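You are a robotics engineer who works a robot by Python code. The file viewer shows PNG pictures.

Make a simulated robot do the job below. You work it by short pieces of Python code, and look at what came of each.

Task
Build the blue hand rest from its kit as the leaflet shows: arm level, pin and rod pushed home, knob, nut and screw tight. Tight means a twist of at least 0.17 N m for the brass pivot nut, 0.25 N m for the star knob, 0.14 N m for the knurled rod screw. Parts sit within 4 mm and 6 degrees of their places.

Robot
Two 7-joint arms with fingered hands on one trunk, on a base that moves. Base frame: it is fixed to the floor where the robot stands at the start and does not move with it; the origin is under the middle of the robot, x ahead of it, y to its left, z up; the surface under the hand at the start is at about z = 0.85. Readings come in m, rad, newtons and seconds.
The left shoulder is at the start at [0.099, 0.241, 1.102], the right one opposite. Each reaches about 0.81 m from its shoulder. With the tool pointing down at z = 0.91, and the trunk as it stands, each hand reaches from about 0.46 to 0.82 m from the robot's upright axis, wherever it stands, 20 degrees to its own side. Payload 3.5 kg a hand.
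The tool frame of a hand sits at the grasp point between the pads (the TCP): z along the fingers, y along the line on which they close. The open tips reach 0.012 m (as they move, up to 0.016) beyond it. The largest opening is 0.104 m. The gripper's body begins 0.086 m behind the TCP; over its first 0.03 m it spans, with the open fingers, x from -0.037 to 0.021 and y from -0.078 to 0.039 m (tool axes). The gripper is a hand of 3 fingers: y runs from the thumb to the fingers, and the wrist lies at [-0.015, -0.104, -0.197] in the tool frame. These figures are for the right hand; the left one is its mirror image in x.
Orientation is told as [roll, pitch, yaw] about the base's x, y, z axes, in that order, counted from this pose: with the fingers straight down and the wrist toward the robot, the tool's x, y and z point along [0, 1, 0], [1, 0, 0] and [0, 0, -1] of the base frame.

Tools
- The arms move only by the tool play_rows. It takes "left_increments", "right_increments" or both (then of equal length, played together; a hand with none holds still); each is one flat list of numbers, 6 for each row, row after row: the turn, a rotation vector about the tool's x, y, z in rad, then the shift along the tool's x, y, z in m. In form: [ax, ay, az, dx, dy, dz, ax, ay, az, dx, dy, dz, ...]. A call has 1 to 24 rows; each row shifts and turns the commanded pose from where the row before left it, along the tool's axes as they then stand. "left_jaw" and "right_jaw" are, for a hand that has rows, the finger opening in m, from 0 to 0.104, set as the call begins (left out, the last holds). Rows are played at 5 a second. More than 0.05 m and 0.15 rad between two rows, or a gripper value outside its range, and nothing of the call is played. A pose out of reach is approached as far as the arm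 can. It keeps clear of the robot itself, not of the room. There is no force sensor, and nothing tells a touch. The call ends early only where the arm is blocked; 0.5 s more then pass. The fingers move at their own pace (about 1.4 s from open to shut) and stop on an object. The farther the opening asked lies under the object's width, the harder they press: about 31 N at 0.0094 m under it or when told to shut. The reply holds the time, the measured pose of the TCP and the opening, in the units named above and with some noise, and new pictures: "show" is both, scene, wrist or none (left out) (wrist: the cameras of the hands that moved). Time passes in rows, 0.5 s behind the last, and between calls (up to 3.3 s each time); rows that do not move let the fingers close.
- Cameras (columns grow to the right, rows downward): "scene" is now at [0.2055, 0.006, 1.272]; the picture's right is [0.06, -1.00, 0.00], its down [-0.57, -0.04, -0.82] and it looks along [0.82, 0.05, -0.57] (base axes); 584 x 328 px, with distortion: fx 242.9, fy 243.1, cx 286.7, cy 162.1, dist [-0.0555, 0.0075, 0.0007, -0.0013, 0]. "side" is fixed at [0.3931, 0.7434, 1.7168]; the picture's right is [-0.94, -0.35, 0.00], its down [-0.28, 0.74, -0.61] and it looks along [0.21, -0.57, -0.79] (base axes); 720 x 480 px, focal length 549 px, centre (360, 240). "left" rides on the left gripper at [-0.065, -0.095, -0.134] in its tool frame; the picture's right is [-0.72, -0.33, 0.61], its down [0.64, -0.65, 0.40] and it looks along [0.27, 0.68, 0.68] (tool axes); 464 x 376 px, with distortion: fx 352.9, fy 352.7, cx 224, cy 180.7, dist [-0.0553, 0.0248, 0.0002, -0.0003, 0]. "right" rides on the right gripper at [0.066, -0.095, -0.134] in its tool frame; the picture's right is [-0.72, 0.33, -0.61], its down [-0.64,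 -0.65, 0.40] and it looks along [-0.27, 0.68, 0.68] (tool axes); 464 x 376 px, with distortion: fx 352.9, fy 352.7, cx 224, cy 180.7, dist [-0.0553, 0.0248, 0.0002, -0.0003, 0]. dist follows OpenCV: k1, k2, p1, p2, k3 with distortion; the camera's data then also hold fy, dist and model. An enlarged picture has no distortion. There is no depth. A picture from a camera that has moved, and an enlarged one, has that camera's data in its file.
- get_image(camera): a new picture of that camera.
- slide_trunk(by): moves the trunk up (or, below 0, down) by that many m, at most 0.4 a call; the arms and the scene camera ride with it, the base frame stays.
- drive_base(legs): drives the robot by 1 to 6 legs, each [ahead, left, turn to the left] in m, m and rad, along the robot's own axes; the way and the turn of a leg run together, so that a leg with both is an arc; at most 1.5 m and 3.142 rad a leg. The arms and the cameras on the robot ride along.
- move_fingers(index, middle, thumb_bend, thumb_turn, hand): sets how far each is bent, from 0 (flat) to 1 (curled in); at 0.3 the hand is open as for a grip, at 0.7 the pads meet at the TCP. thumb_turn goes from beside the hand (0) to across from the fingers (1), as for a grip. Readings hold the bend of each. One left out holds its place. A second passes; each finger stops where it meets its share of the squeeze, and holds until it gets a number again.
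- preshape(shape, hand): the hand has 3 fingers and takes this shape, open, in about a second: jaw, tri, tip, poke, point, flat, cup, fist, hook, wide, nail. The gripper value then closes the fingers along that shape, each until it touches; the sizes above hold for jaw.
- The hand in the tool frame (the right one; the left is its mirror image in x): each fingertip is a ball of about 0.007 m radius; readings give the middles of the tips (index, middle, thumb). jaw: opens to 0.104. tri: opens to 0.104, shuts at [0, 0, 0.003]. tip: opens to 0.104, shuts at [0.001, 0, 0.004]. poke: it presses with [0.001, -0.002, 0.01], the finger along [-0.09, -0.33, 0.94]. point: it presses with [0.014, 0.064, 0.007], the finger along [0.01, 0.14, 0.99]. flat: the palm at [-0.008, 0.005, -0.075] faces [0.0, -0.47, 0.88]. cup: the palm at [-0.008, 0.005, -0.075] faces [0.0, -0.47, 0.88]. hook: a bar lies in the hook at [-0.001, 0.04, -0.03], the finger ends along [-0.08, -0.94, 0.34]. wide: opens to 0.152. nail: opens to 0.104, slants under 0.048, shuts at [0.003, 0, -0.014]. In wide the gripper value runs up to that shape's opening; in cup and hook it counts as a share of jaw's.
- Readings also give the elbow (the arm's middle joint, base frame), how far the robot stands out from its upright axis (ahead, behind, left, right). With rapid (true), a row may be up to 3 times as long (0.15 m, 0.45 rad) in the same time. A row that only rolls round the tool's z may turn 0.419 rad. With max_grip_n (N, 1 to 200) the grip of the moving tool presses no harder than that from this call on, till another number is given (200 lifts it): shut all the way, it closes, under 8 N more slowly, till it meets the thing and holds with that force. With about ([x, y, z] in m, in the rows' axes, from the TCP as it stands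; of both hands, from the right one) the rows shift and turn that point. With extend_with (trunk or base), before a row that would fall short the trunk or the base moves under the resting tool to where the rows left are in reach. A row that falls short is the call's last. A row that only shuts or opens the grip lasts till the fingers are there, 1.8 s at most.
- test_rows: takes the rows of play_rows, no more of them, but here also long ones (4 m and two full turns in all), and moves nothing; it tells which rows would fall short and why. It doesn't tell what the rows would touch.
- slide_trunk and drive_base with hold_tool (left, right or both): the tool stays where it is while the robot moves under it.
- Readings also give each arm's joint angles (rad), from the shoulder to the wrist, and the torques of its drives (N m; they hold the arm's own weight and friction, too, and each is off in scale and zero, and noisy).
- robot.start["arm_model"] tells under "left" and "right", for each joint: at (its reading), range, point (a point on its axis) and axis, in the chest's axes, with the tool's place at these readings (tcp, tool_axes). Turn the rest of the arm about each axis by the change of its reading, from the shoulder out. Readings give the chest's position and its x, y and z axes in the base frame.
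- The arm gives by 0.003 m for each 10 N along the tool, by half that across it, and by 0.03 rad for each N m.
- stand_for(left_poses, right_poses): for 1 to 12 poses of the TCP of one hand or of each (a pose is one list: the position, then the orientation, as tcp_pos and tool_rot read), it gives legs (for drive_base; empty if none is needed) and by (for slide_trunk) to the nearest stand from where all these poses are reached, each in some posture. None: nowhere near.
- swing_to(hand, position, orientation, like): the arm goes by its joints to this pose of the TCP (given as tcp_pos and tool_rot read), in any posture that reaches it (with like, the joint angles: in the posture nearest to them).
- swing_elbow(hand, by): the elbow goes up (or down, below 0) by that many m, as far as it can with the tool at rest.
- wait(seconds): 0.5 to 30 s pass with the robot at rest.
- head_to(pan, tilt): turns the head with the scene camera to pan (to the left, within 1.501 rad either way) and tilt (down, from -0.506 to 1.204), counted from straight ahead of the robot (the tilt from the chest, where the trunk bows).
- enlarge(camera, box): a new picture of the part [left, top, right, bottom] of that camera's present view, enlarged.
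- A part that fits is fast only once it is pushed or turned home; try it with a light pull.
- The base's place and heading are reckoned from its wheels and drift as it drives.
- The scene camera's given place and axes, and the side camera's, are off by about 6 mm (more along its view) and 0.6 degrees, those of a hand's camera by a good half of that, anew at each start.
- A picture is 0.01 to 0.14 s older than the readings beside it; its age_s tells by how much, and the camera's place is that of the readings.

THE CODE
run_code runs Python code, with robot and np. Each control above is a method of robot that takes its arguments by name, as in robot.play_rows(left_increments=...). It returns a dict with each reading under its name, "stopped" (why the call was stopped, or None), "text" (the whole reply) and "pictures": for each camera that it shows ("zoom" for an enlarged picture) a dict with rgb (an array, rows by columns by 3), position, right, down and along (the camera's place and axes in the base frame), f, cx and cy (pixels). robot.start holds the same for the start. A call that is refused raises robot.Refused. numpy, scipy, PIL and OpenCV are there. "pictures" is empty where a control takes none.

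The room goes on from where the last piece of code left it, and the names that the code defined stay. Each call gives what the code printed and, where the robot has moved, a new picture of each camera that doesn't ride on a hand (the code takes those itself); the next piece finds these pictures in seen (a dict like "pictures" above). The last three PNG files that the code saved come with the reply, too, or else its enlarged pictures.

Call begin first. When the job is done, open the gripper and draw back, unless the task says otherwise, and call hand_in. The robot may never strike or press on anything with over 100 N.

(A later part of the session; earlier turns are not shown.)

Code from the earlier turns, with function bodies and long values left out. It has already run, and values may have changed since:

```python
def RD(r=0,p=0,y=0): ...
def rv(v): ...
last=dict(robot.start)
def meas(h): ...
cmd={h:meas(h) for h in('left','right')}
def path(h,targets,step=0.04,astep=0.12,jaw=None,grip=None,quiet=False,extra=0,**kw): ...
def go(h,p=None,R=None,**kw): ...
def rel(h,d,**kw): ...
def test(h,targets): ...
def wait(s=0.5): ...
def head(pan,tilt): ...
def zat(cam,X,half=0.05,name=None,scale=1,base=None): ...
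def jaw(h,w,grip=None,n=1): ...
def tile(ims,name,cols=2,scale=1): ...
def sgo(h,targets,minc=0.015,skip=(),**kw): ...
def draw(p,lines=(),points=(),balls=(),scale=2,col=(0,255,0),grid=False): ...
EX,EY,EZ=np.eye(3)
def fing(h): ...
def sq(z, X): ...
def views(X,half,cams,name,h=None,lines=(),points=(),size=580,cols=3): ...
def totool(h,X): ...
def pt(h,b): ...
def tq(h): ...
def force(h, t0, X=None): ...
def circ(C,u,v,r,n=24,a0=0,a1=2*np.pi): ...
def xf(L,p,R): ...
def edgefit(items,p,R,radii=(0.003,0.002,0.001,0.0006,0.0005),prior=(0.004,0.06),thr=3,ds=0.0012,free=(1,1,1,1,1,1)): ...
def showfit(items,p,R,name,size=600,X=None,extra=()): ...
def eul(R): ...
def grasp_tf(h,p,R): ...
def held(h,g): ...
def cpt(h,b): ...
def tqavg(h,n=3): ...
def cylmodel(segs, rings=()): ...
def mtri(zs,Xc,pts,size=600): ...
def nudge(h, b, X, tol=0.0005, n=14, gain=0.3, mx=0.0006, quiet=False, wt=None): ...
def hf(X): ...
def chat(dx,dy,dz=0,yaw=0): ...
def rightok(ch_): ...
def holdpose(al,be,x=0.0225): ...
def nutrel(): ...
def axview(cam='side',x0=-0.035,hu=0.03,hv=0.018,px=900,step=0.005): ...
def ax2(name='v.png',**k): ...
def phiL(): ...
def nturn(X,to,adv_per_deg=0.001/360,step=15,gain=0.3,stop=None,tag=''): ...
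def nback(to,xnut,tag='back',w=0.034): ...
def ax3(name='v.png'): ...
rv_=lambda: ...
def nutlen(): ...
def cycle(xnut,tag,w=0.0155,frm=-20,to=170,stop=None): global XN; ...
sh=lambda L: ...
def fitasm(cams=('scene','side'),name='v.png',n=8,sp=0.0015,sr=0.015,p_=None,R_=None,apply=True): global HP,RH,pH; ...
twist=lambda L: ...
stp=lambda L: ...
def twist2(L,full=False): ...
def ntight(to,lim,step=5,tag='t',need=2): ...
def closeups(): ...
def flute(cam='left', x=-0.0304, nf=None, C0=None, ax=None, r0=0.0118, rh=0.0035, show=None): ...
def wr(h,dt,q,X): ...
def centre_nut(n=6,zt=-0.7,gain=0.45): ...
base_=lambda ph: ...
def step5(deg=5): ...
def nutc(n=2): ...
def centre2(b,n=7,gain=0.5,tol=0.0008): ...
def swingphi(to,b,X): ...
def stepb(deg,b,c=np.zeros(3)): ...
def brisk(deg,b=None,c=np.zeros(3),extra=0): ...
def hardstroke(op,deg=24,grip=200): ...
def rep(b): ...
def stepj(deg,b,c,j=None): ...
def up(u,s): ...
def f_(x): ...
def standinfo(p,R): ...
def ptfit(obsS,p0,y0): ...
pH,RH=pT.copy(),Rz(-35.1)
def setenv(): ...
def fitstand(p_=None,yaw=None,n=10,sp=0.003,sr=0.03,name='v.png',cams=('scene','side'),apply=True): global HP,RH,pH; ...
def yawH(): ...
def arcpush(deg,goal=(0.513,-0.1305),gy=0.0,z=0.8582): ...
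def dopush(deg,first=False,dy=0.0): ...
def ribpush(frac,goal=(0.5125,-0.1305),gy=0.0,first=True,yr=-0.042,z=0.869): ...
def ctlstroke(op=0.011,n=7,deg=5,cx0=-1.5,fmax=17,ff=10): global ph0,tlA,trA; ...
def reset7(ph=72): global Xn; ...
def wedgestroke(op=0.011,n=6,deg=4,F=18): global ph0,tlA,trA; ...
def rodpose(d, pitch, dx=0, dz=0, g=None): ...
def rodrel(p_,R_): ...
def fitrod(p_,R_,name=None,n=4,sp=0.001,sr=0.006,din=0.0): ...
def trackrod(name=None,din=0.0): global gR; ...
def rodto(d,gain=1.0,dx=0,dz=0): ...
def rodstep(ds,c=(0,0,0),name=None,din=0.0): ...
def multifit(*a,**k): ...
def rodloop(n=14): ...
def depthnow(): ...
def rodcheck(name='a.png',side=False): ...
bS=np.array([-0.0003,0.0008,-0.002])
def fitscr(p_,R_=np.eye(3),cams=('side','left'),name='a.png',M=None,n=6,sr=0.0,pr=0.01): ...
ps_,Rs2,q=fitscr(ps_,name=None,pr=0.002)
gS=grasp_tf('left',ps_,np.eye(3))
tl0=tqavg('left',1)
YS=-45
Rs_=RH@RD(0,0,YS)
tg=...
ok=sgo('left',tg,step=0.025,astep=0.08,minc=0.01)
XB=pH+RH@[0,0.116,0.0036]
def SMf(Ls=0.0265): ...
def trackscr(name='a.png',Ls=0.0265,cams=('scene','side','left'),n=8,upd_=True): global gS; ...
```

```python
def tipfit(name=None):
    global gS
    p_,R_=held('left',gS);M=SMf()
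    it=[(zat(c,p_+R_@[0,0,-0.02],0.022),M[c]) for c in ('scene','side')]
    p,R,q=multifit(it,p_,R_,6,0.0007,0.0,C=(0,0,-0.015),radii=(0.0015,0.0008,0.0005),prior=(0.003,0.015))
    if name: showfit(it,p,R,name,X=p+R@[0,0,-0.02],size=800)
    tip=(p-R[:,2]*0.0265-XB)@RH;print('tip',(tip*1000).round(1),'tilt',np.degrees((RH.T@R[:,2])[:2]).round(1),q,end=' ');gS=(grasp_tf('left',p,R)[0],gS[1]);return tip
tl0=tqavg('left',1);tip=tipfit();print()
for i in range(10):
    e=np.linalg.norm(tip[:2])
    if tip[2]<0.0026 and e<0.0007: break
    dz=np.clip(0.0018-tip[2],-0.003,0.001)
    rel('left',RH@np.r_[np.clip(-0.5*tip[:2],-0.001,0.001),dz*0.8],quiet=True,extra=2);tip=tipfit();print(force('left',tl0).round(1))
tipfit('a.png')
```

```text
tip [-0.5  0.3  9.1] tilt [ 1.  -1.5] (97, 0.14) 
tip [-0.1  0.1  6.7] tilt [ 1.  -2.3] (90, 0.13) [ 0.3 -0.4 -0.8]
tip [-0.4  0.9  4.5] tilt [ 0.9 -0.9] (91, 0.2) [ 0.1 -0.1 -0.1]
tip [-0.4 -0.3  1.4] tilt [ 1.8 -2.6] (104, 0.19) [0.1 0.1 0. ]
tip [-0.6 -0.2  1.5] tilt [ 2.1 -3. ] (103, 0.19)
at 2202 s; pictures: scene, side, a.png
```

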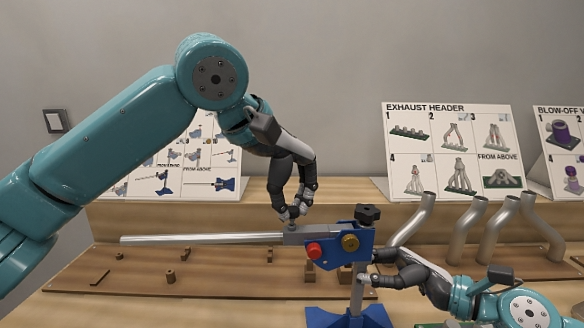

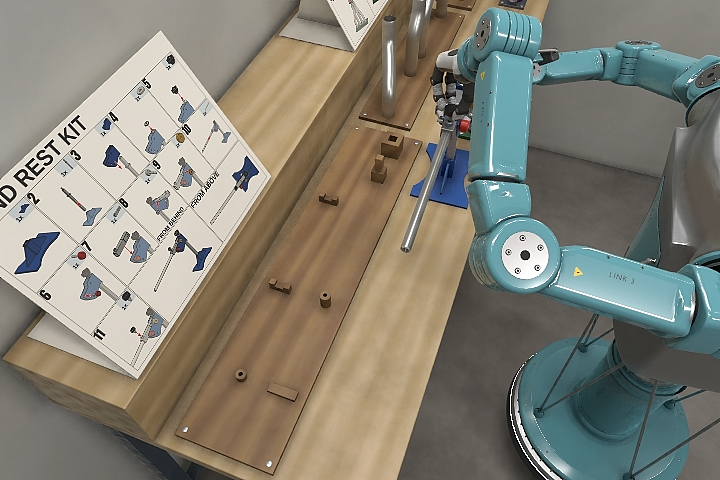

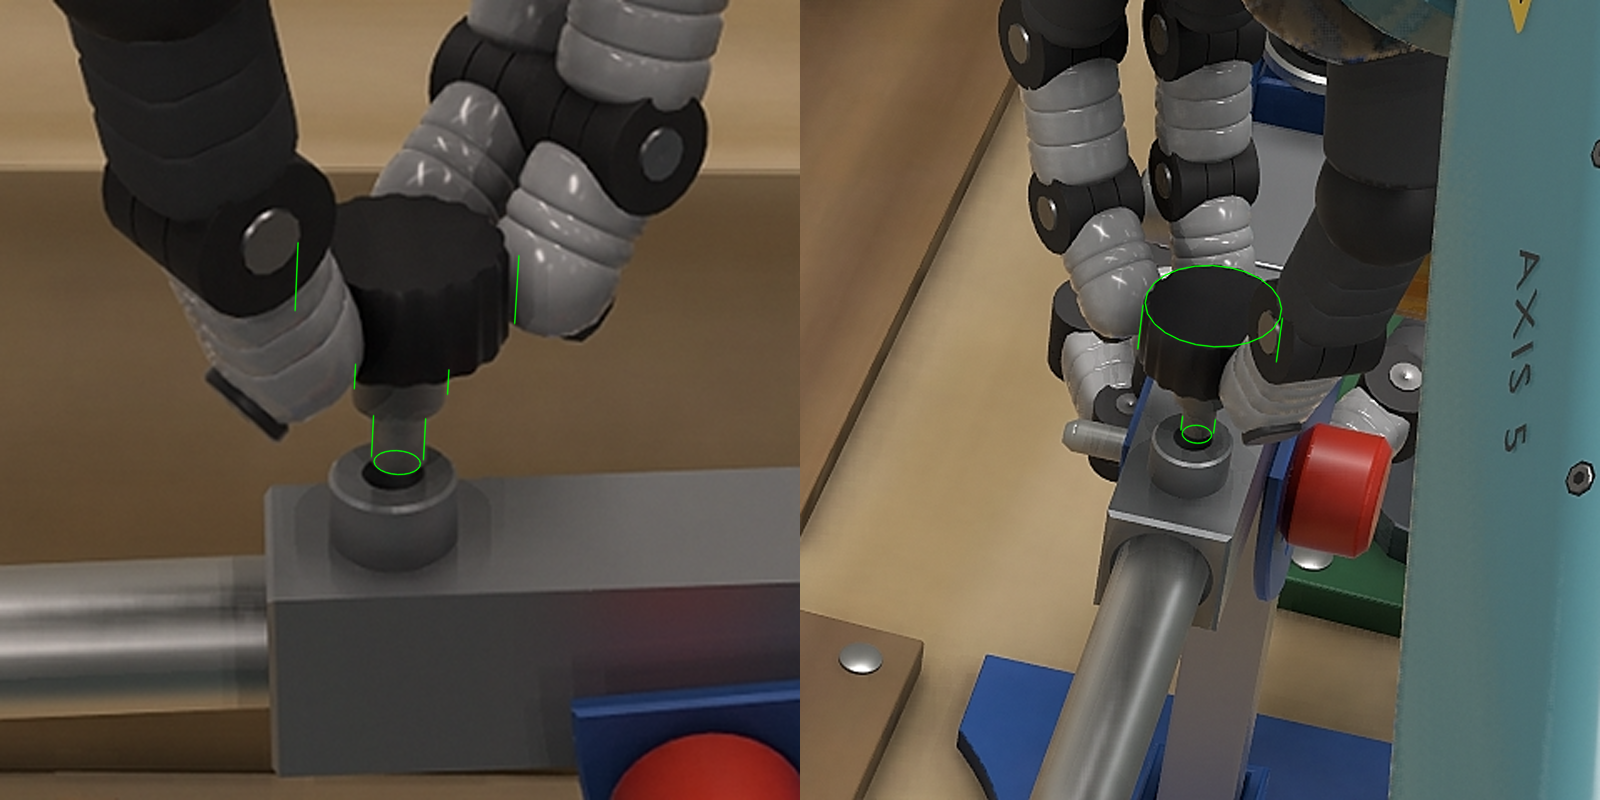

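```python
bTip=gS[0]+gS[1]@[0,0,-0.0265]
tl0=tqavg('left',2)
for i in range(10):
    c=np.array([0.0003,0.0003,0]) if i==0 else np.zeros(3)
    rel('left',RH@(c+[0,0,-0.001]),quiet=True,extra=1);F=RH.T@force('left',tl0)
    print(((pt('left',bTip)-XB)@RH*1000).round(1),F.round(1),np.array(last['left_fingertips'])[:,2]*1000)
    if F[2]>2.2: break
Z=views(XB+[0,0,0.01],0.022,['scene','side'],'a.png',size=800)
```

```text
[1.1 2.3 0.7] [-0.1 -0.1  0.1] [3.8 3.6 2.3]
[1.1 1.6 0.9] [ 0.1 -0.4  0.8] [3.8 3.6 2.8]
[0.8 1.6 0.5] [ 0.1 -0.1  1.6] [3.8 3.6 2.8]
[ 0.6  2.5 -1.5] [-0.1 -0.3  3.1] [3.8 3.  3.7]
at 2208 s; pictures: scene, side, a.png
```

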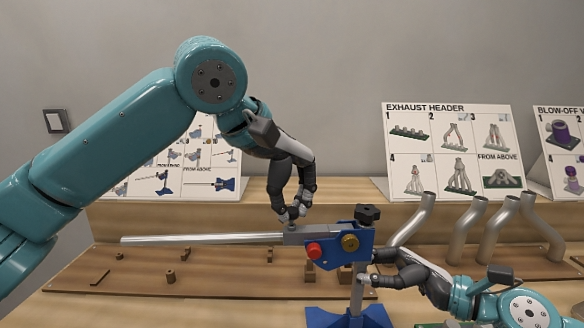

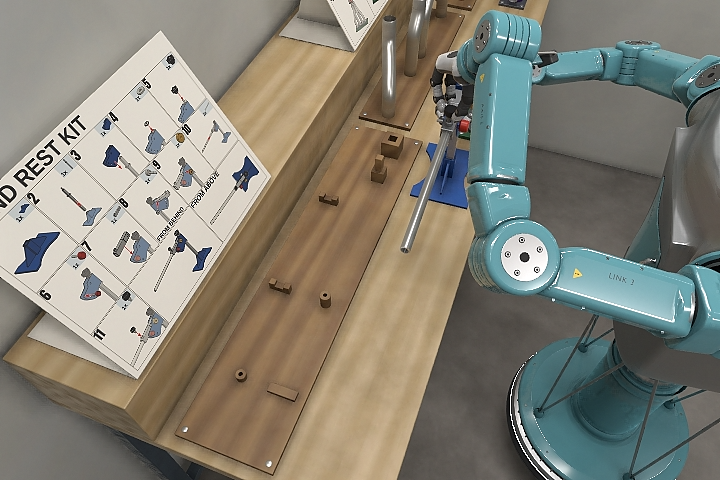

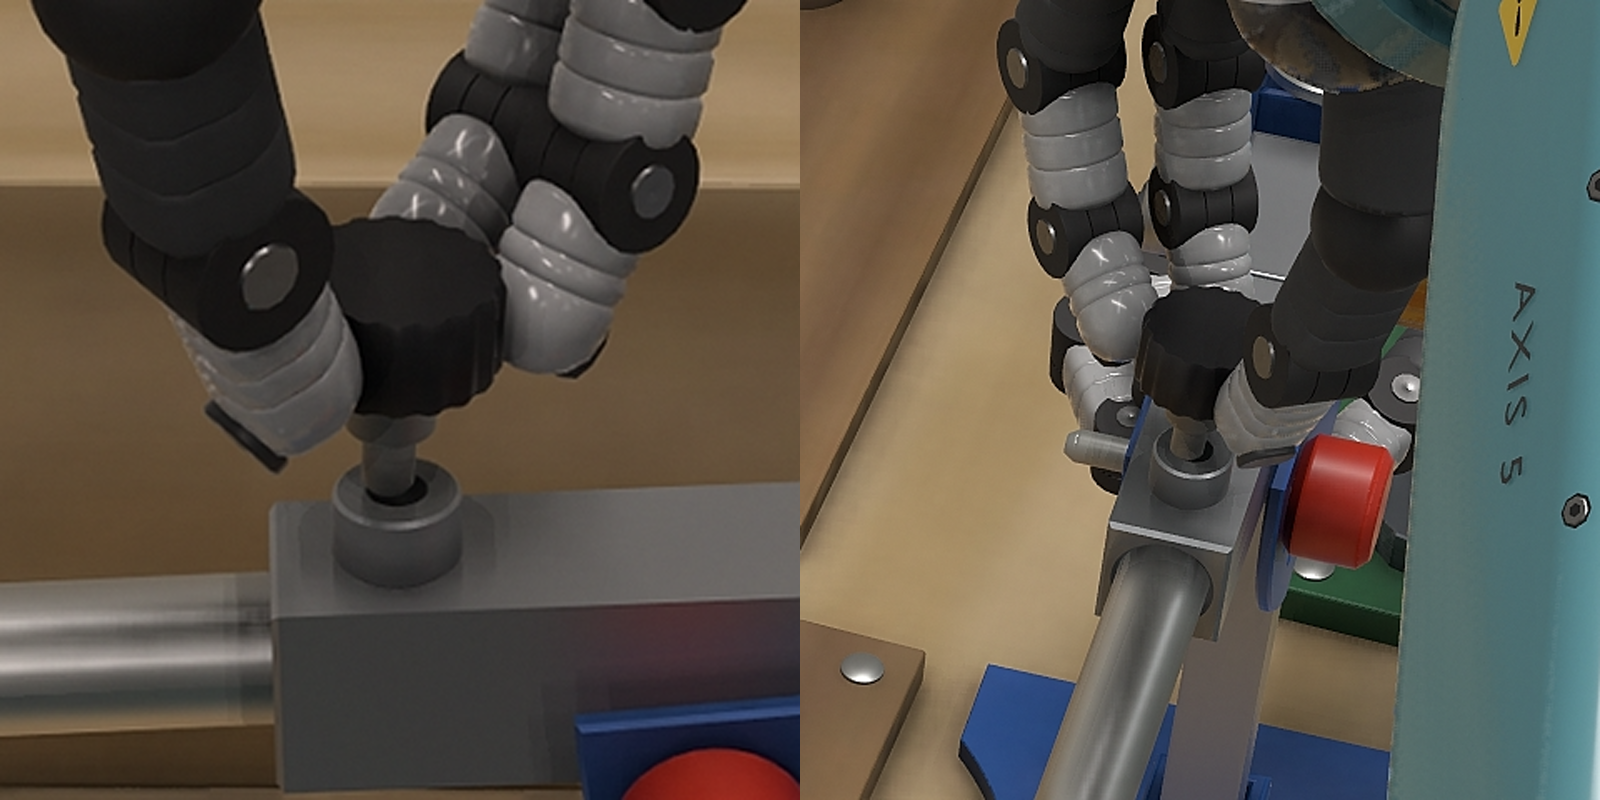

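```python
BOSSM={'scene':cylmodel([(-0.007,-0.0006,0.007)]),'side':cylmodel([(-0.007,-0.0006,0.007)])}
def bossL(p,R,z):
    v=(z['position']-p)@R;a=np.arctan2(v[1],v[0])
    return cylmodel([(-0.007,-0.0006,0.007)])(p,R,z)+[circ([0,0,-0.008],EX,EY,0.007,12,a-1.3,a+1.3),circ([0,0,0],EX,EY,0.0032,8,a-1.0,a+1.0)]
def tipfit(name=None,Ls=0.0265):
    global gS,XB
    p_,R_=held('left',gS);M=SMf();zz={c:zat(c,XB+[0,0,0.008],0.022) for c in ('scene','side')}
    itb=[(zz[c],bossL) for c in zz]
    xb,_,qb=edgefit(itb,XB,RH,radii=(0.001,0.0006,0.0004),prior=(np.array([0.002,0.002,0.0007]),0.01),free=(1,1,1,0,0,0));XB=xb
    it=[(zz[c],M[c]) for c in zz]
    p,R,q=multifit(it,p_,R_,6,0.0007,0.0,C=(0,0,-0.015),radii=(0.0015,0.0008,0.0005),prior=(0.003,0.02))
    if name: tile([draw(sq(zz[c],XB+[0,0,0.008]),xf(M[c](p,R,zz[c]),p,R)+xf(bossL(XB,RH,zz[c]),XB,RH),scale=800/zz[c]['rgb'].shape[0]) for c in zz],name,2)
    tip=(p-R[:,2]*Ls-XB)@RH;print('tip',(tip*1000).round(1),'tilt',np.degrees((RH.T@R[:,2])[:2]).round(1),q,'boss',(((XB-pH)@RH-[0,0.116,0.0036])*1000).round(1),end=' ');gS=grasp_tf('left',p,R);return tip,RH.T@R[:,2]
rel('left',[0,0,0.004],quiet=True,extra=2)
tip,a=tipfit();print()
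# stand the screw upright about its tip
Xt=held('left',gS)[0]-held('left',gS)[1][:,2]*0.0265;w_=np.cross(RH@a,RH[:,2]);p,R=cmd['left'];Q=rv(w_*0.8)
go('left',Xt+Q@(p-Xt),Q@R,quiet=True,extra=2);tip,a=tipfit();print()
for i in range(10):
    e=np.linalg.norm(tip[:2])
    if tip[2]<0.002 and e<0.0005: break
    dz=np.clip(0.0013-tip[2],-0.003,0.001)
    rel('left',RH@np.r_[np.clip(-0.4*tip[:2],-0.001,0.001),dz*0.6],quiet=True,extra=2);tip,a=tipfit();print(force('left',tl0).round(1))
tipfit('a.png')
```

```text
tip [-0.9  1.   0.9] tilt [ 2.4 -1.3] (74, 0.17) boss [ 0.2 -0.5 -0. ] 
tip [-0.7  0.8  0.8] tilt [-0.1 -1.2] (72, 0.16) boss [ 0.3 -0.6 -0.1] 
tip [-0.6  0.7  0.7] tilt [-0.5  1.8] (74, 0.16) boss [ 0.3 -0.5 -0.2] [-0.3  0.2 -0. ]
tip [-0.3 -0.8  3.4] tilt [1.5 0.3] (91, 0.18) boss [ 0.3 -0.6 -0.1] [-0.1 -0.1 -0.4]
tip [-0.1  1.3  3.2] tilt [ 0.7 -0.1] (101, 0.17) boss [ 0.3 -0.6 -0.1] [-0.2 -0.1 -0.1]
tip [-0.2 -1.   2.2] tilt [0.3 1. ] (81, 0.23) boss [ 0.3 -0.6 -0.1] [-0.3  0.3  0. ]
tip [-0.9 -0.8  0. ] tilt [3.4 2.5] (103, 0.18) boss [ 0.2 -0.5 -0.1] [-0.1 -0.4 -0.3]
tip [0.2 1.2 0.3] tilt [ 4.4 -0. ] (85, 0.19) boss [-0.5 -0.5  0.4] [-0.3  0.5  0.3]
tip [0.1 1.  0.1] tilt [ 5.1 -1.7] (91, 0.24) boss [-0.5 -0.5  0.4] [-0.3  0.  -0.2]
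tip [-0.1  0.2  0.7] tilt [ 5.6 -3.2] (86, 0.2) boss [-0.6 -0.5  0.5] [-0.3  0.2  0. ]
tip [-0.2  0.3  1. ] tilt [ 6.2 -3.4] (89, 0.19) boss [-0.6 -0.5  0.4]
at 2220 s; pictures: scene, side, a.png
```

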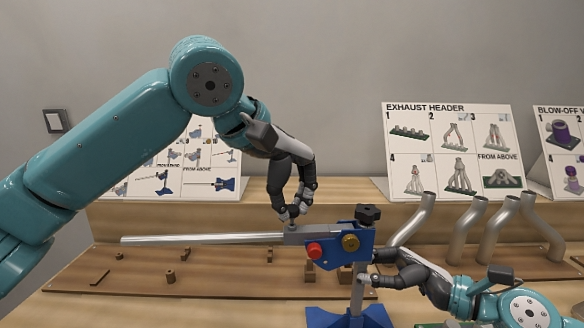

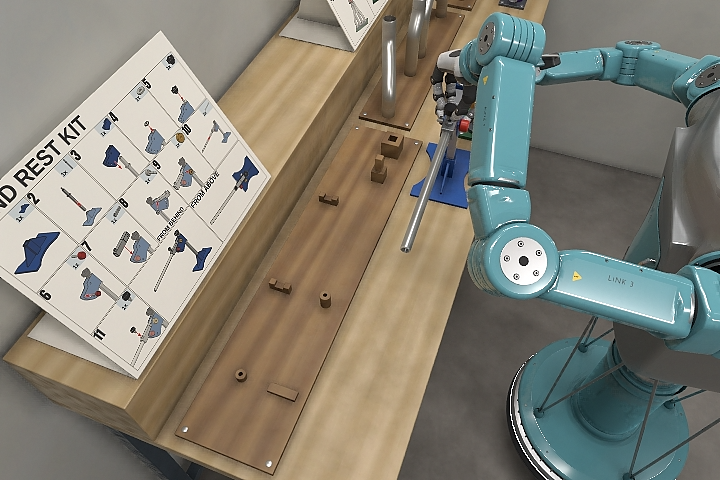

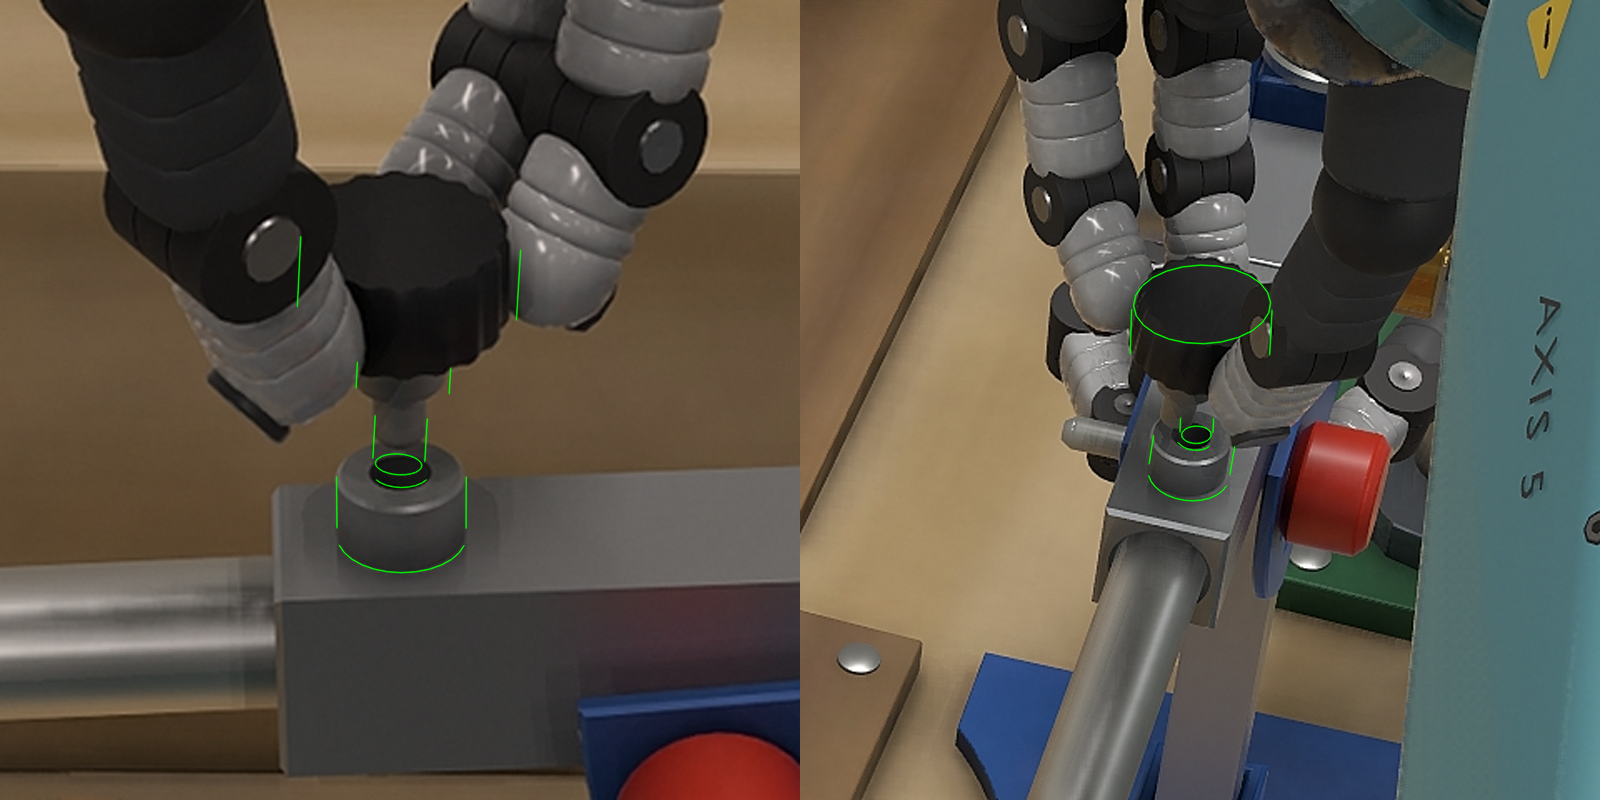

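```python
Xv=XB+[0,0,0.012]
Z=views(Xv,0.02,['scene','side','left'],'a.png',size=600)
```

```text
at 2220 s; pictures: a.png
```

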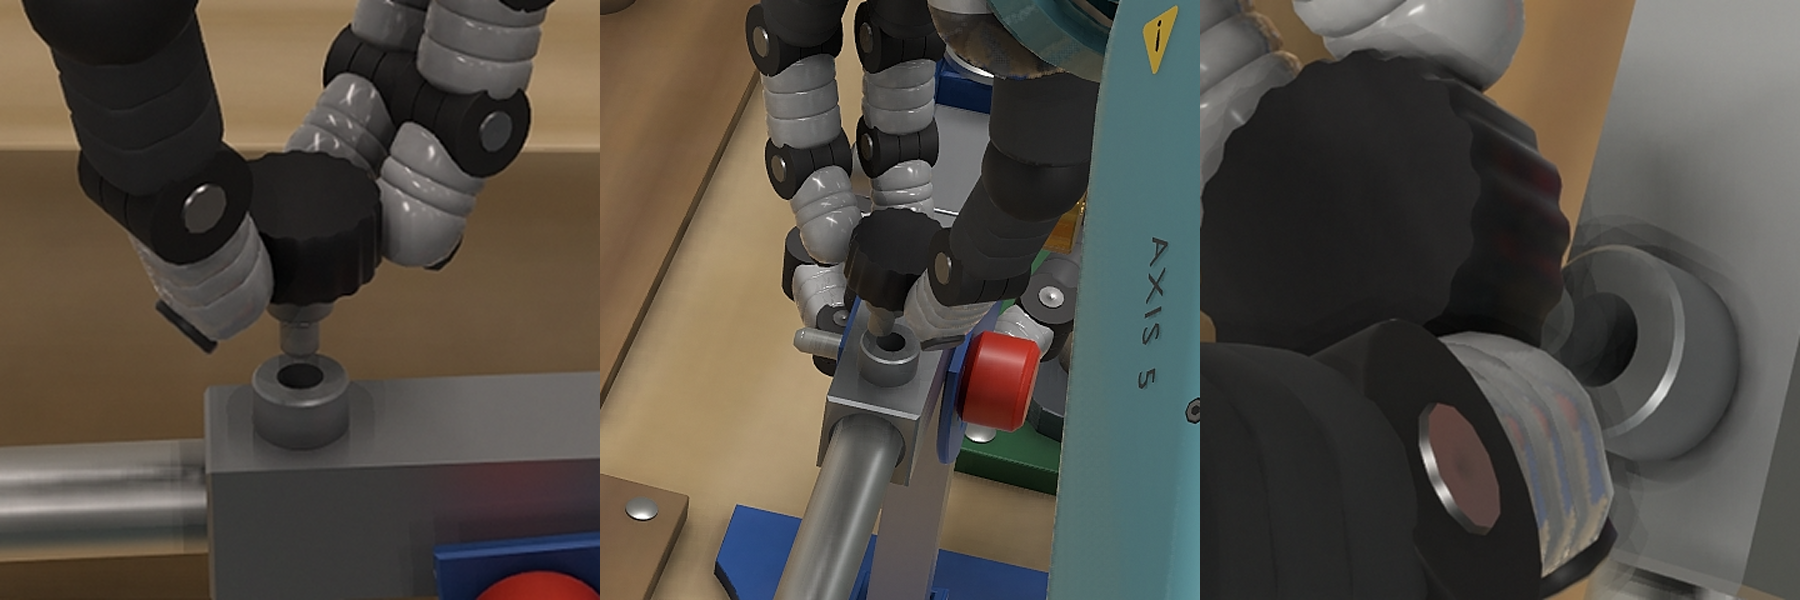

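```python
zs2_=[Z['scene'],Z['side']]
Hh,e1=mtri(zs2_,Xv,[(300,376),(291,343)]);Tt,e2=mtri(zs2_,Xv,[(300,347),(280,330)]);Tp,e3=mtri(zs2_,Xv,[(299,195),(302,240)])
print(((Hh-XB)@RH*1000).round(1),((Tt-Hh)@RH*1000).round(1),((Tp-Hh)@RH*1000).round(1),e1,e2,e3,np.linalg.norm(Tp-Tt),np.degrees(((Tp-Tt)@RH)[:2]/np.linalg.norm(Tp-Tt)))
def front_arc(zl,r,span=1.3,n=10):
    def f(p,R,z):
        v=(z['position']-p)@R;a=np.arctan2(v[1],v[0]);return [circ([0,0,zl],EX,EY,r,n,a-span,a+span)]
    return f
def back_arc(zl,r,span=1.2,n=12):
    def f(p,R,z):
        v=(z['position']-p)@R;a=np.arctan2(v[1],v[0])+np.pi;return [circ([0,0,zl],EX,EY,r,n,a-span,a+span)]
    return f
def join(*fs): return lambda p,R,z:sum([f(p,R,z) for f in fs],[])
LS=0.0255
def SM2(dep=0.0):
    sh=[cylmodel([(-LS+0.0008+dep,-0.0195,0.0028)])] if dep<0.004 else []
    tp=[front_arc(-LS+0.0003,0.0027,1.2,6)] if dep<=0 else []
    return {'scene':join(cylmodel([(-0.0175,-0.015,0.005)]),front_arc(-0.018,0.005),back_arc(0,0.0114,0.9),front_arc(-0.011,0.0114,0.8),*sh,*tp),
            'side':join(cylmodel([(-0.010,-0.001,0.0117)]),back_arc(0,0.0114,1.5),front_arc(0,0.0114,1.5),front_arc(-0.011,0.0114,1.0),*sh,*tp)}
def tipfit(name=None,dep=0.0,sr=0.03,n=8):
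    global gS
    p_,R_=held('left',gS);M=SM2(dep);zz={c:zat(c,XB+[0,0,0.012],0.022) for c in ('scene','side')}
    it=[(zz[c],M[c]) for c in zz]
    p,R,q=multifit(it,p_,R_,n,0.0007,sr,C=(0,0,-0.012),radii=(0.0012,0.0007,0.0004),prior=(0.003,0.06))
    if name: tile([draw(sq(zz[c],XB+[0,0,0.012]),xf(M[c](p,R,zz[c]),p,R)+[circ(XB,RH[:,0],RH[:,1],0.0032)],scale=800/zz[c]['rgb'].shape[0]) for c in zz],name,2)
    tip=(p-R[:,2]*LS-XB)@RH;print('tip',(tip*1000).round(1),'tilt',np.degrees((RH.T@R[:,2])[:2]).round(1),q,end=' ');gS=grasp_tf('left',p,R);return tip,RH.T@R[:,2]
XB=Hh.copy()
a_=(Tp-Tt)/np.linalg.norm(Tp-Tt);gS=grasp_tf('left',Tp,rv(np.cross(EZ,a_)))
tipfit('a.png')
```

```text
[ 0.4 -0.  -0.3] [ 3.  -0.2  2.9] [ 1.2 -0.2 28.8] [0.0001, 0.0001] [0.0001, 0.0001] [0.0005, 0.0005] 0.025933146806235298 [-3.8675 -0.1023]
tip [3.1 0.1 3.3] tilt [-4.6 -2.5] (109, 0.15)
at 2220 s; pictures: a.png
```

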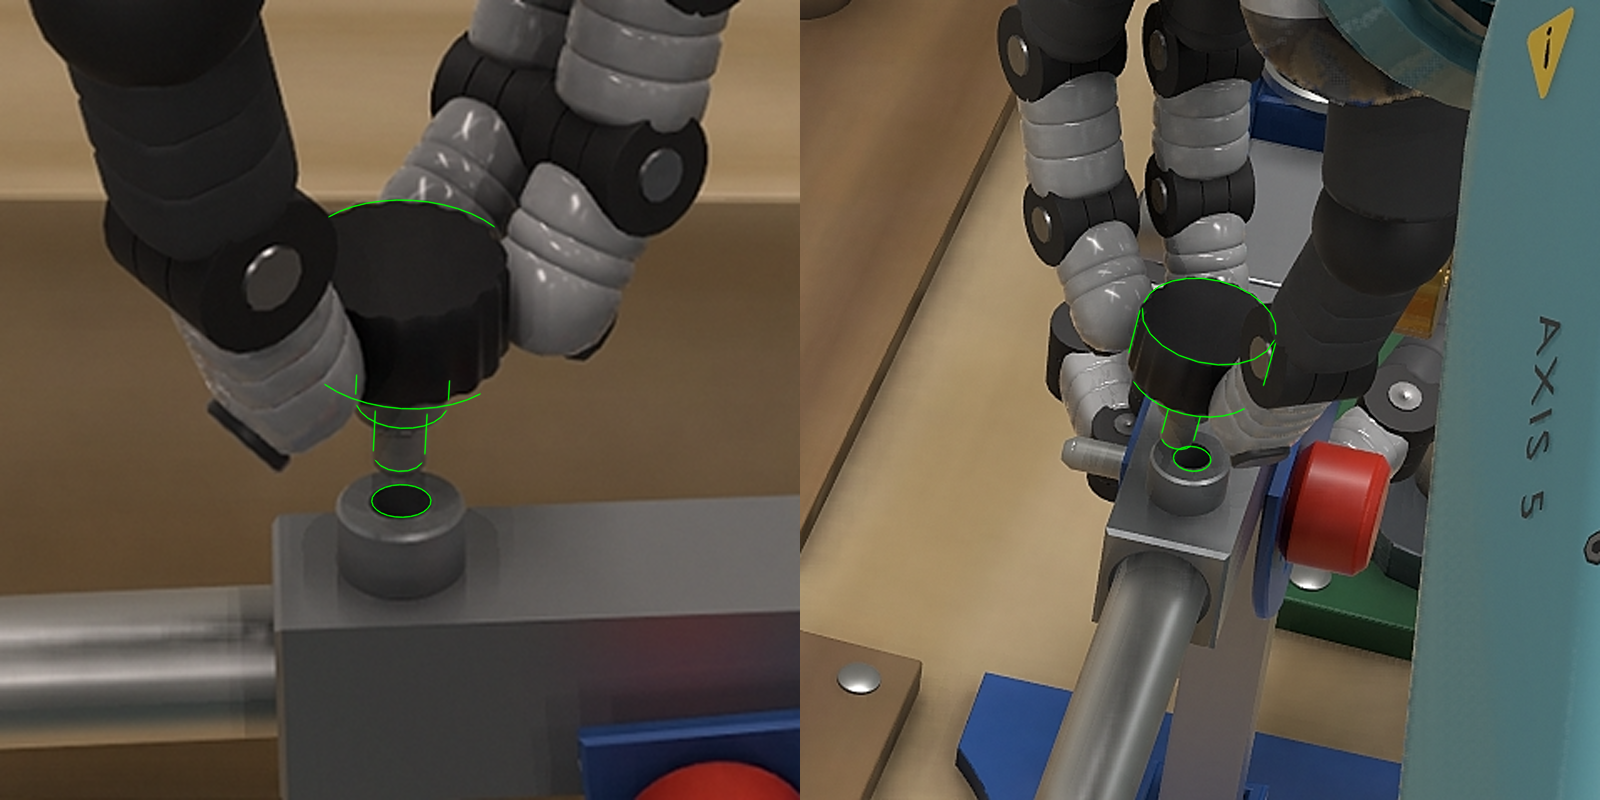

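```python
LS=0.0258
a=np.array([np.radians(-4.2),np.radians(-1.2),1]);a/=np.linalg.norm(a)
Xt=held('left',gS)[0]-held('left',gS)[1][:,2]*0.003;w_=np.cross(RH@a,RH[:,2]);p,R=cmd['left'];Q=rv(w_)
go('left',Xt+Q@(p-Xt),Q@R,quiet=True,extra=2);tip,a=tipfit();print()
for i in range(9):
    e=np.linalg.norm(tip[:2])
    if tip[2]<0.0024 and e<0.00055: break
    dz=np.clip(0.0017-tip[2],-0.003,0.001)
    rel('left',RH@np.r_[np.clip(-0.35*tip[:2],-0.001,0.001),dz*0.5],quiet=True,extra=2);tip,a=tipfit();print(force('left',tl0).round(1))
tipfit('a.png')
```

```text
tip [ 0.8 -0.   3.1] tilt [-0.5 -0.9] (101, 0.15) 
tip [ 0.8 -0.2  1.8] tilt [-0.  -0.9] (103, 0.15) [ 0.4 -0.2 -0.5]
tip [-0.5 -0.3  1.8] tilt [ 0.7 -0.4] (102, 0.16) [-0.1  0.2  0.1]
tip [-0.4 -0.3  1.7] tilt [ 0.7 -0.5] (101, 0.2) [ 0.1  0.1 -0.2]
tip [-0.2 -0.2  1.7] tilt [ 0.2 -0.9] (99, 0.16)
at 2223 s; pictures: scene, side, a.png
```

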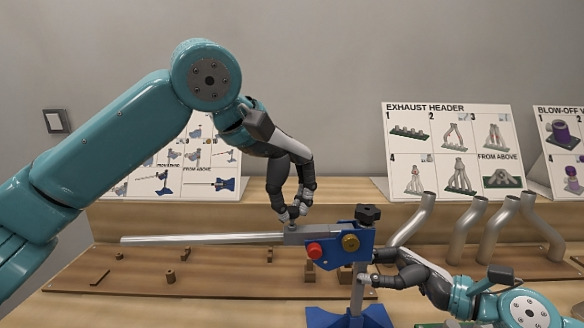

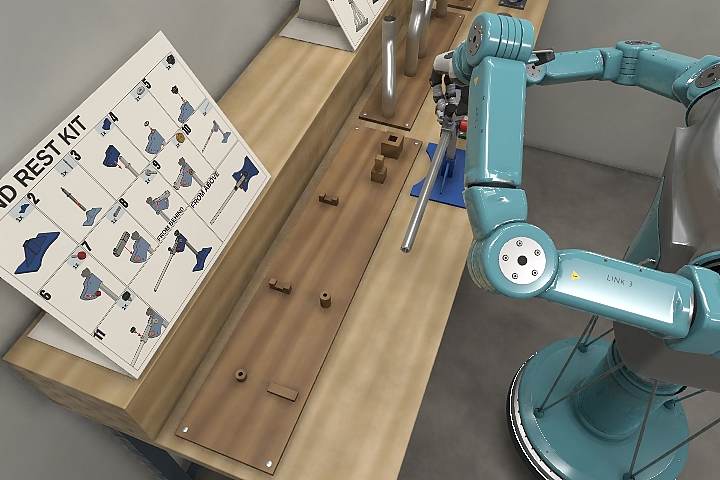

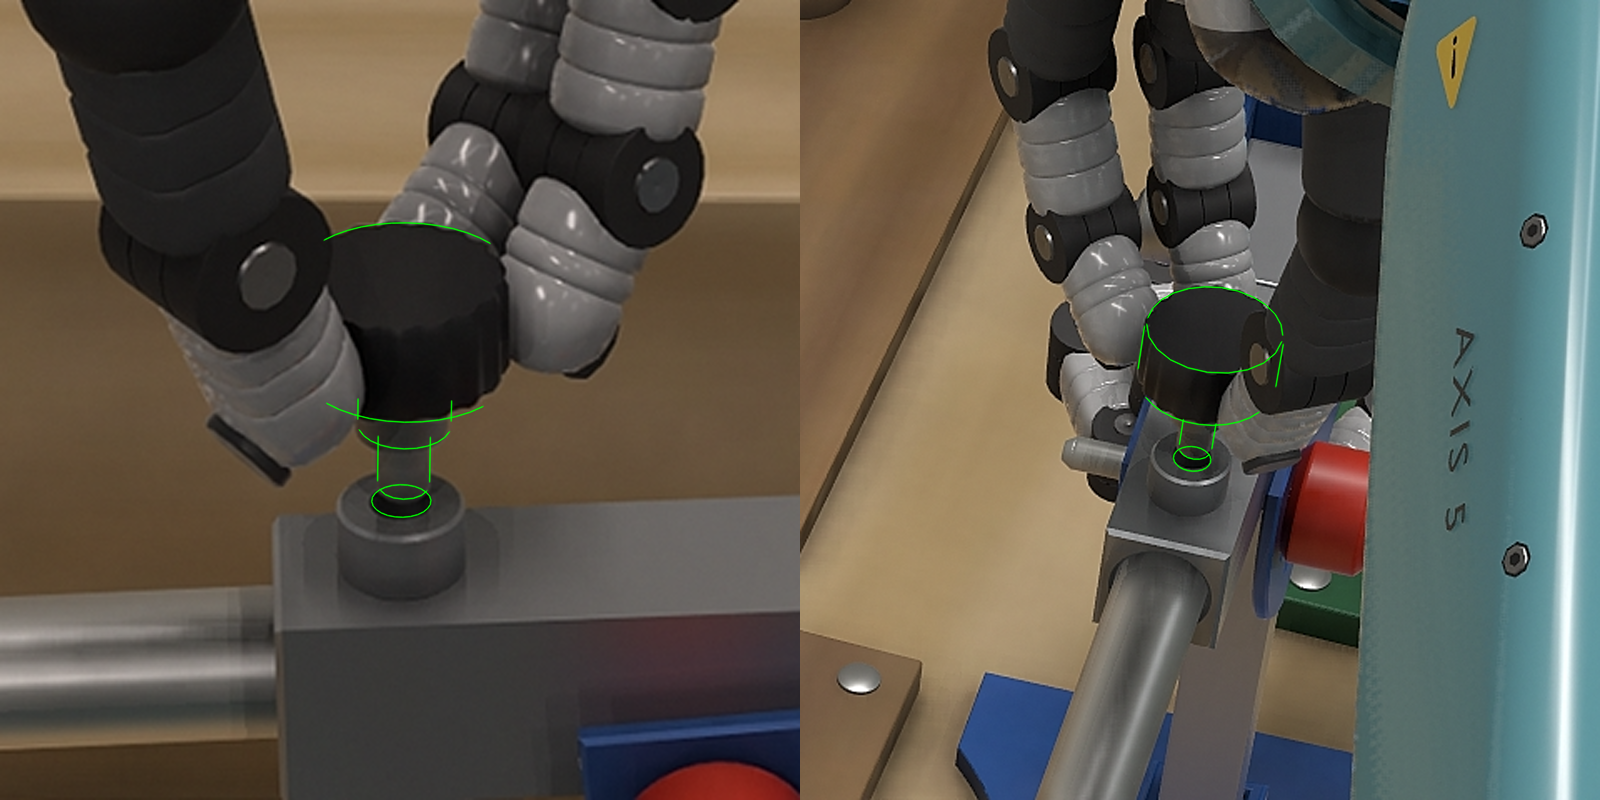

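```python
tl0=tqavg('left',2)
for i in range(9):
    rel('left',RH@np.array([0,0,-0.0012]),quiet=True,extra=1);F=RH.T@force('left',tl0)
    tip,a=tipfit(dep=max(0,-tip[2]+0.0012)*(tip[2]<0.001),sr=0.015,n=5);print(F.round(1))
    if F[2]>2.0: break
tipfit('a.png',dep=max(0,-tip[2]));fing('left')
```

```text
tip [-0.5 -0.4  0.8] tilt [ 0.6 -0.5] (99, 0.16) [-0.3  0.3  0.2]
tip [-0.4  0.5 -0.4] tilt [ 0.8 -0.5] (92, 0.13) [-0.6  0.4  0.5]
tip [-0.5  0.4 -1.4] tilt [ 0.9 -0.5] (86, 0.13) [-0.4  0.3  0.6]
tip [-0.6  0.1 -2.7] tilt [ 1.6 -0.9] (80, 0.14) [-0.2 -0.5  0. ]
tip [-0.7  0.  -2.8] tilt [ 1.8 -0.9] (73, 0.14) [-0.2  0.   1.6]
tip [-1.   0.4 -2.8] tilt [ 2.  -1.2] (71, 0.13) [-0.1  0.1  3.1]
tip [-0.8  0.1 -2.8] tilt [ 1.7 -0.8] (82, 0.18) left w 0.0162 tips [ -9.1  14.3   3.8   8.9  15.    3.2  -0.2 -15.6   3.1] bend [0.65, 0.64, 0.64, 1.0]
at 2228 s; pictures: scene, side, a.png
```

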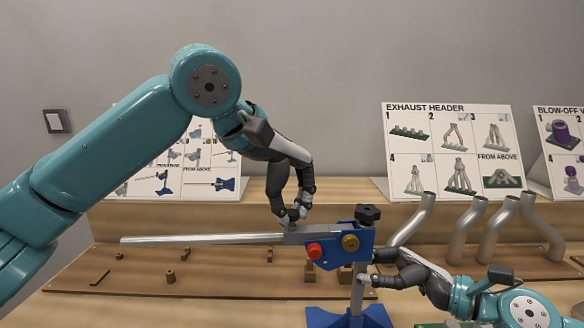

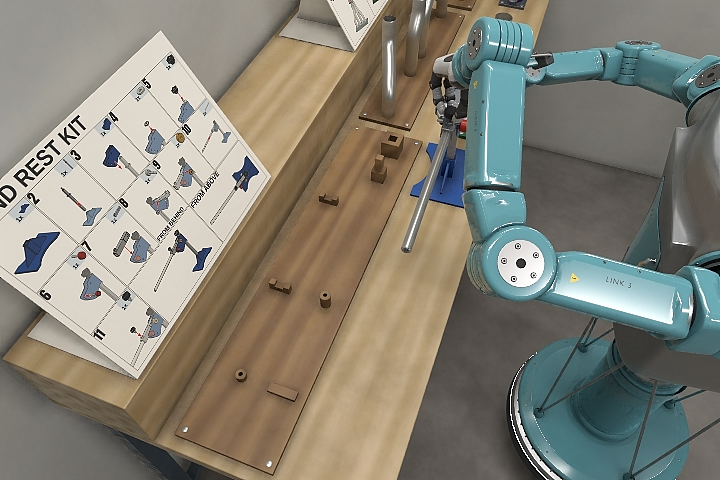

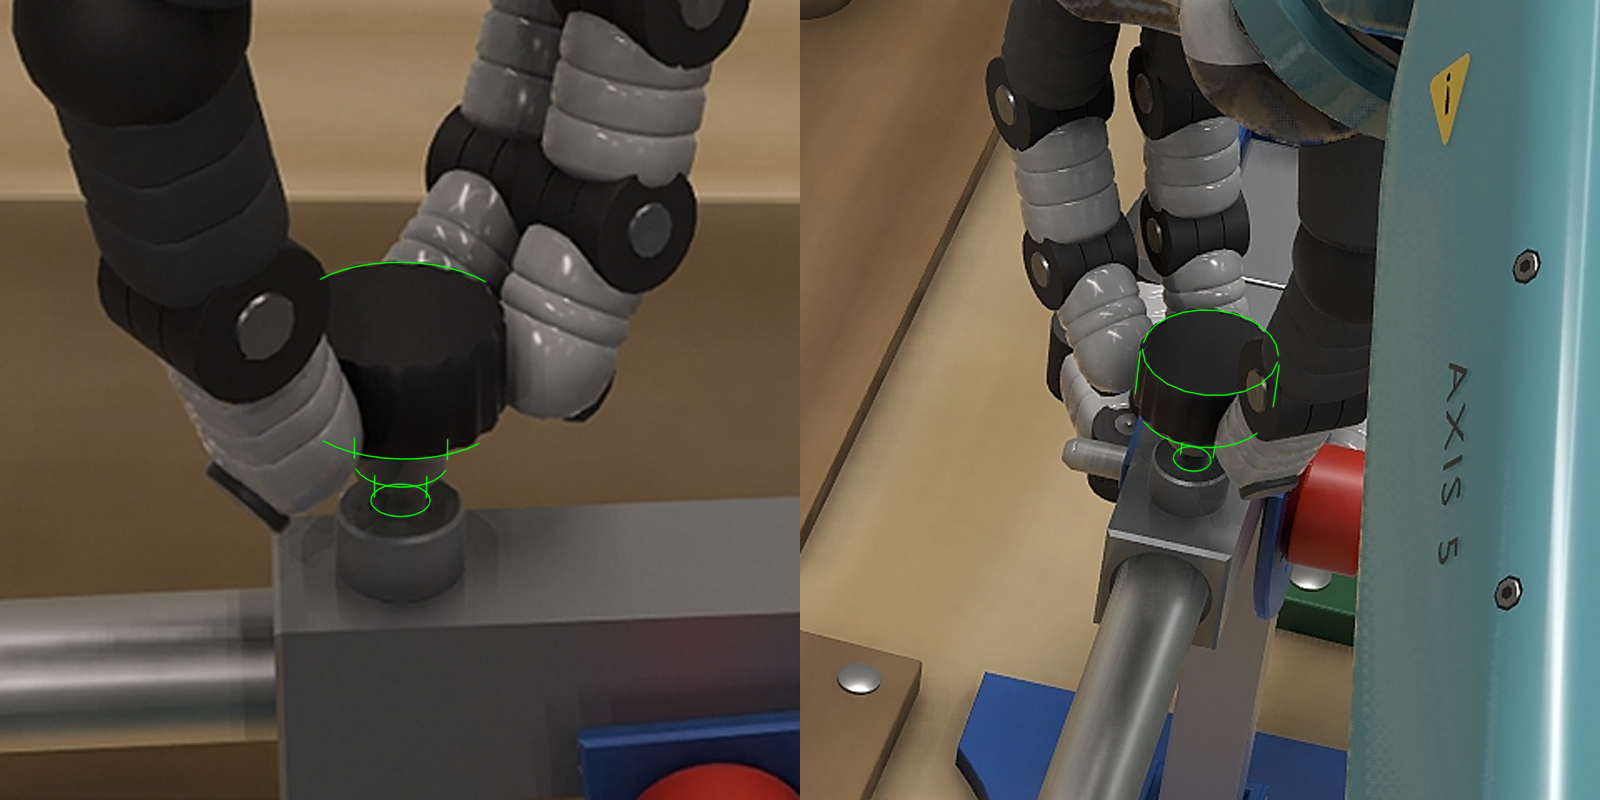

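```python
def yawL():
    y=RH.T@meas('left')[1][:,1];return np.degrees(np.arctan2(y[1],y[0]))
AZ=RH[:,2].copy()
bTop=gS[0].copy();print(bTop,yawL())
def arcs(deg,X=None,adv=0.0,c=np.zeros(3),b=None,stepd=7.5):
    b=bTop if b is None else b
    p,R=cmd['left'];Xc=cpt('left',b);m=max(1,int(np.ceil(abs(deg)/stepd)))
    return [(Xc+rv(AZ*np.radians(deg)*j/m)@(p-Xc)+(c-AZ*adv)*j/m,rv(AZ*np.radians(deg)*j/m)@R) for j in range(1,m+1)]
print(test('left',arcs(-75)[::2])[:200]);print(test('left',arcs(-85)[1::2])[:200])
SLOG=[]
def sturn(to,Xt,step=15,gain=0.35,tag='',stop=None,pitch=0.001):
    s='';n=max(1,int(round(abs(to-yawL())/step)));deg=(to-yawL())/n
    for k in range(n):
        e=Xt-pt('left',bTop);e-=AZ*(e@AZ);c=np.clip(gain*e,-0.001,0.001)
        r=path('left',arcs(deg,adv=-deg/360*pitch,c=c),astep=0.149,quiet=True)
        L=dict(tag=tag,yaw=yawL(),tl=tq('left'),tr=tq('right'),ql=np.array(last['left_joint angles']),fl=np.array(last['left_fingertips']));SLOG.append(L)
        s+='[%.0f t7 %.2f th%.1f e%s lag%.1f] '%(yawL(),L['tl'][6],L['fl'][2,0]*1000,((pt('left',bTop)-Xt)@RH*1000).round(1),(meas('left')[0]-cmd['left'][0])[2]*1000)
        if r.get('stopped') or (stop and stop(L)): print(s);print('stop');return True
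    print(s);return False
Xt0=pt('left',bTop).copy()
sturn(-112,Xt0,step=11,tag='s0')
tip,a=tipfit('a.png',dep=0.003);fing('left')
```

```text
[ 0.0012  0.0007 -0.0028] -45.146275649114415
every row is in reach
left fingertips at the last pose, as now bent (base frame): [[0.493, -0.013, 1.112], [0.509, -0.021, 1.112], [0.513, 0.013, 1.112]]
left hand would fall short: row 6 (row 6: joint 6 at its end (1 is at the shoulder); short by 0.001 m and 0.122 rad; no clear posture reaches the last pose from here; it does with the base 0.1 m ahead
[-56 t7 -0.07 th-0.2 e[-0.4  2.2 -2.9] lag-1.2] [-67 t7 -0.01 th0.1 e[-0.3  1.5 -3.1] lag-1.4] [-79 t7 -0.10 th-0.1 e[ 2.6  0.3 -2.2] lag-0.5] [-90 t7 -0.04 th-0.1 e[ 2.2  0.2 -1.9] lag-0.1] [-101 t7 0.03 th-0.1 e[ 0.8 -0.8 -2.2] lag-0.4] [-112 t7 -0.06 th1.0 e[-1.6  0.2 -2.3] lag-0.5] 
tip [-12.8   0.5   2.6] tilt [ 4.  -0.4] (35, 0.09) left w 0.0164 tips [ -9.1  14.1   4.5   9.   15.2   4.5   1.  -15.7   2.9] bend [0.64, 0.64, 0.63, 1.0]
at 2234 s; pictures: scene, side, a.png
```

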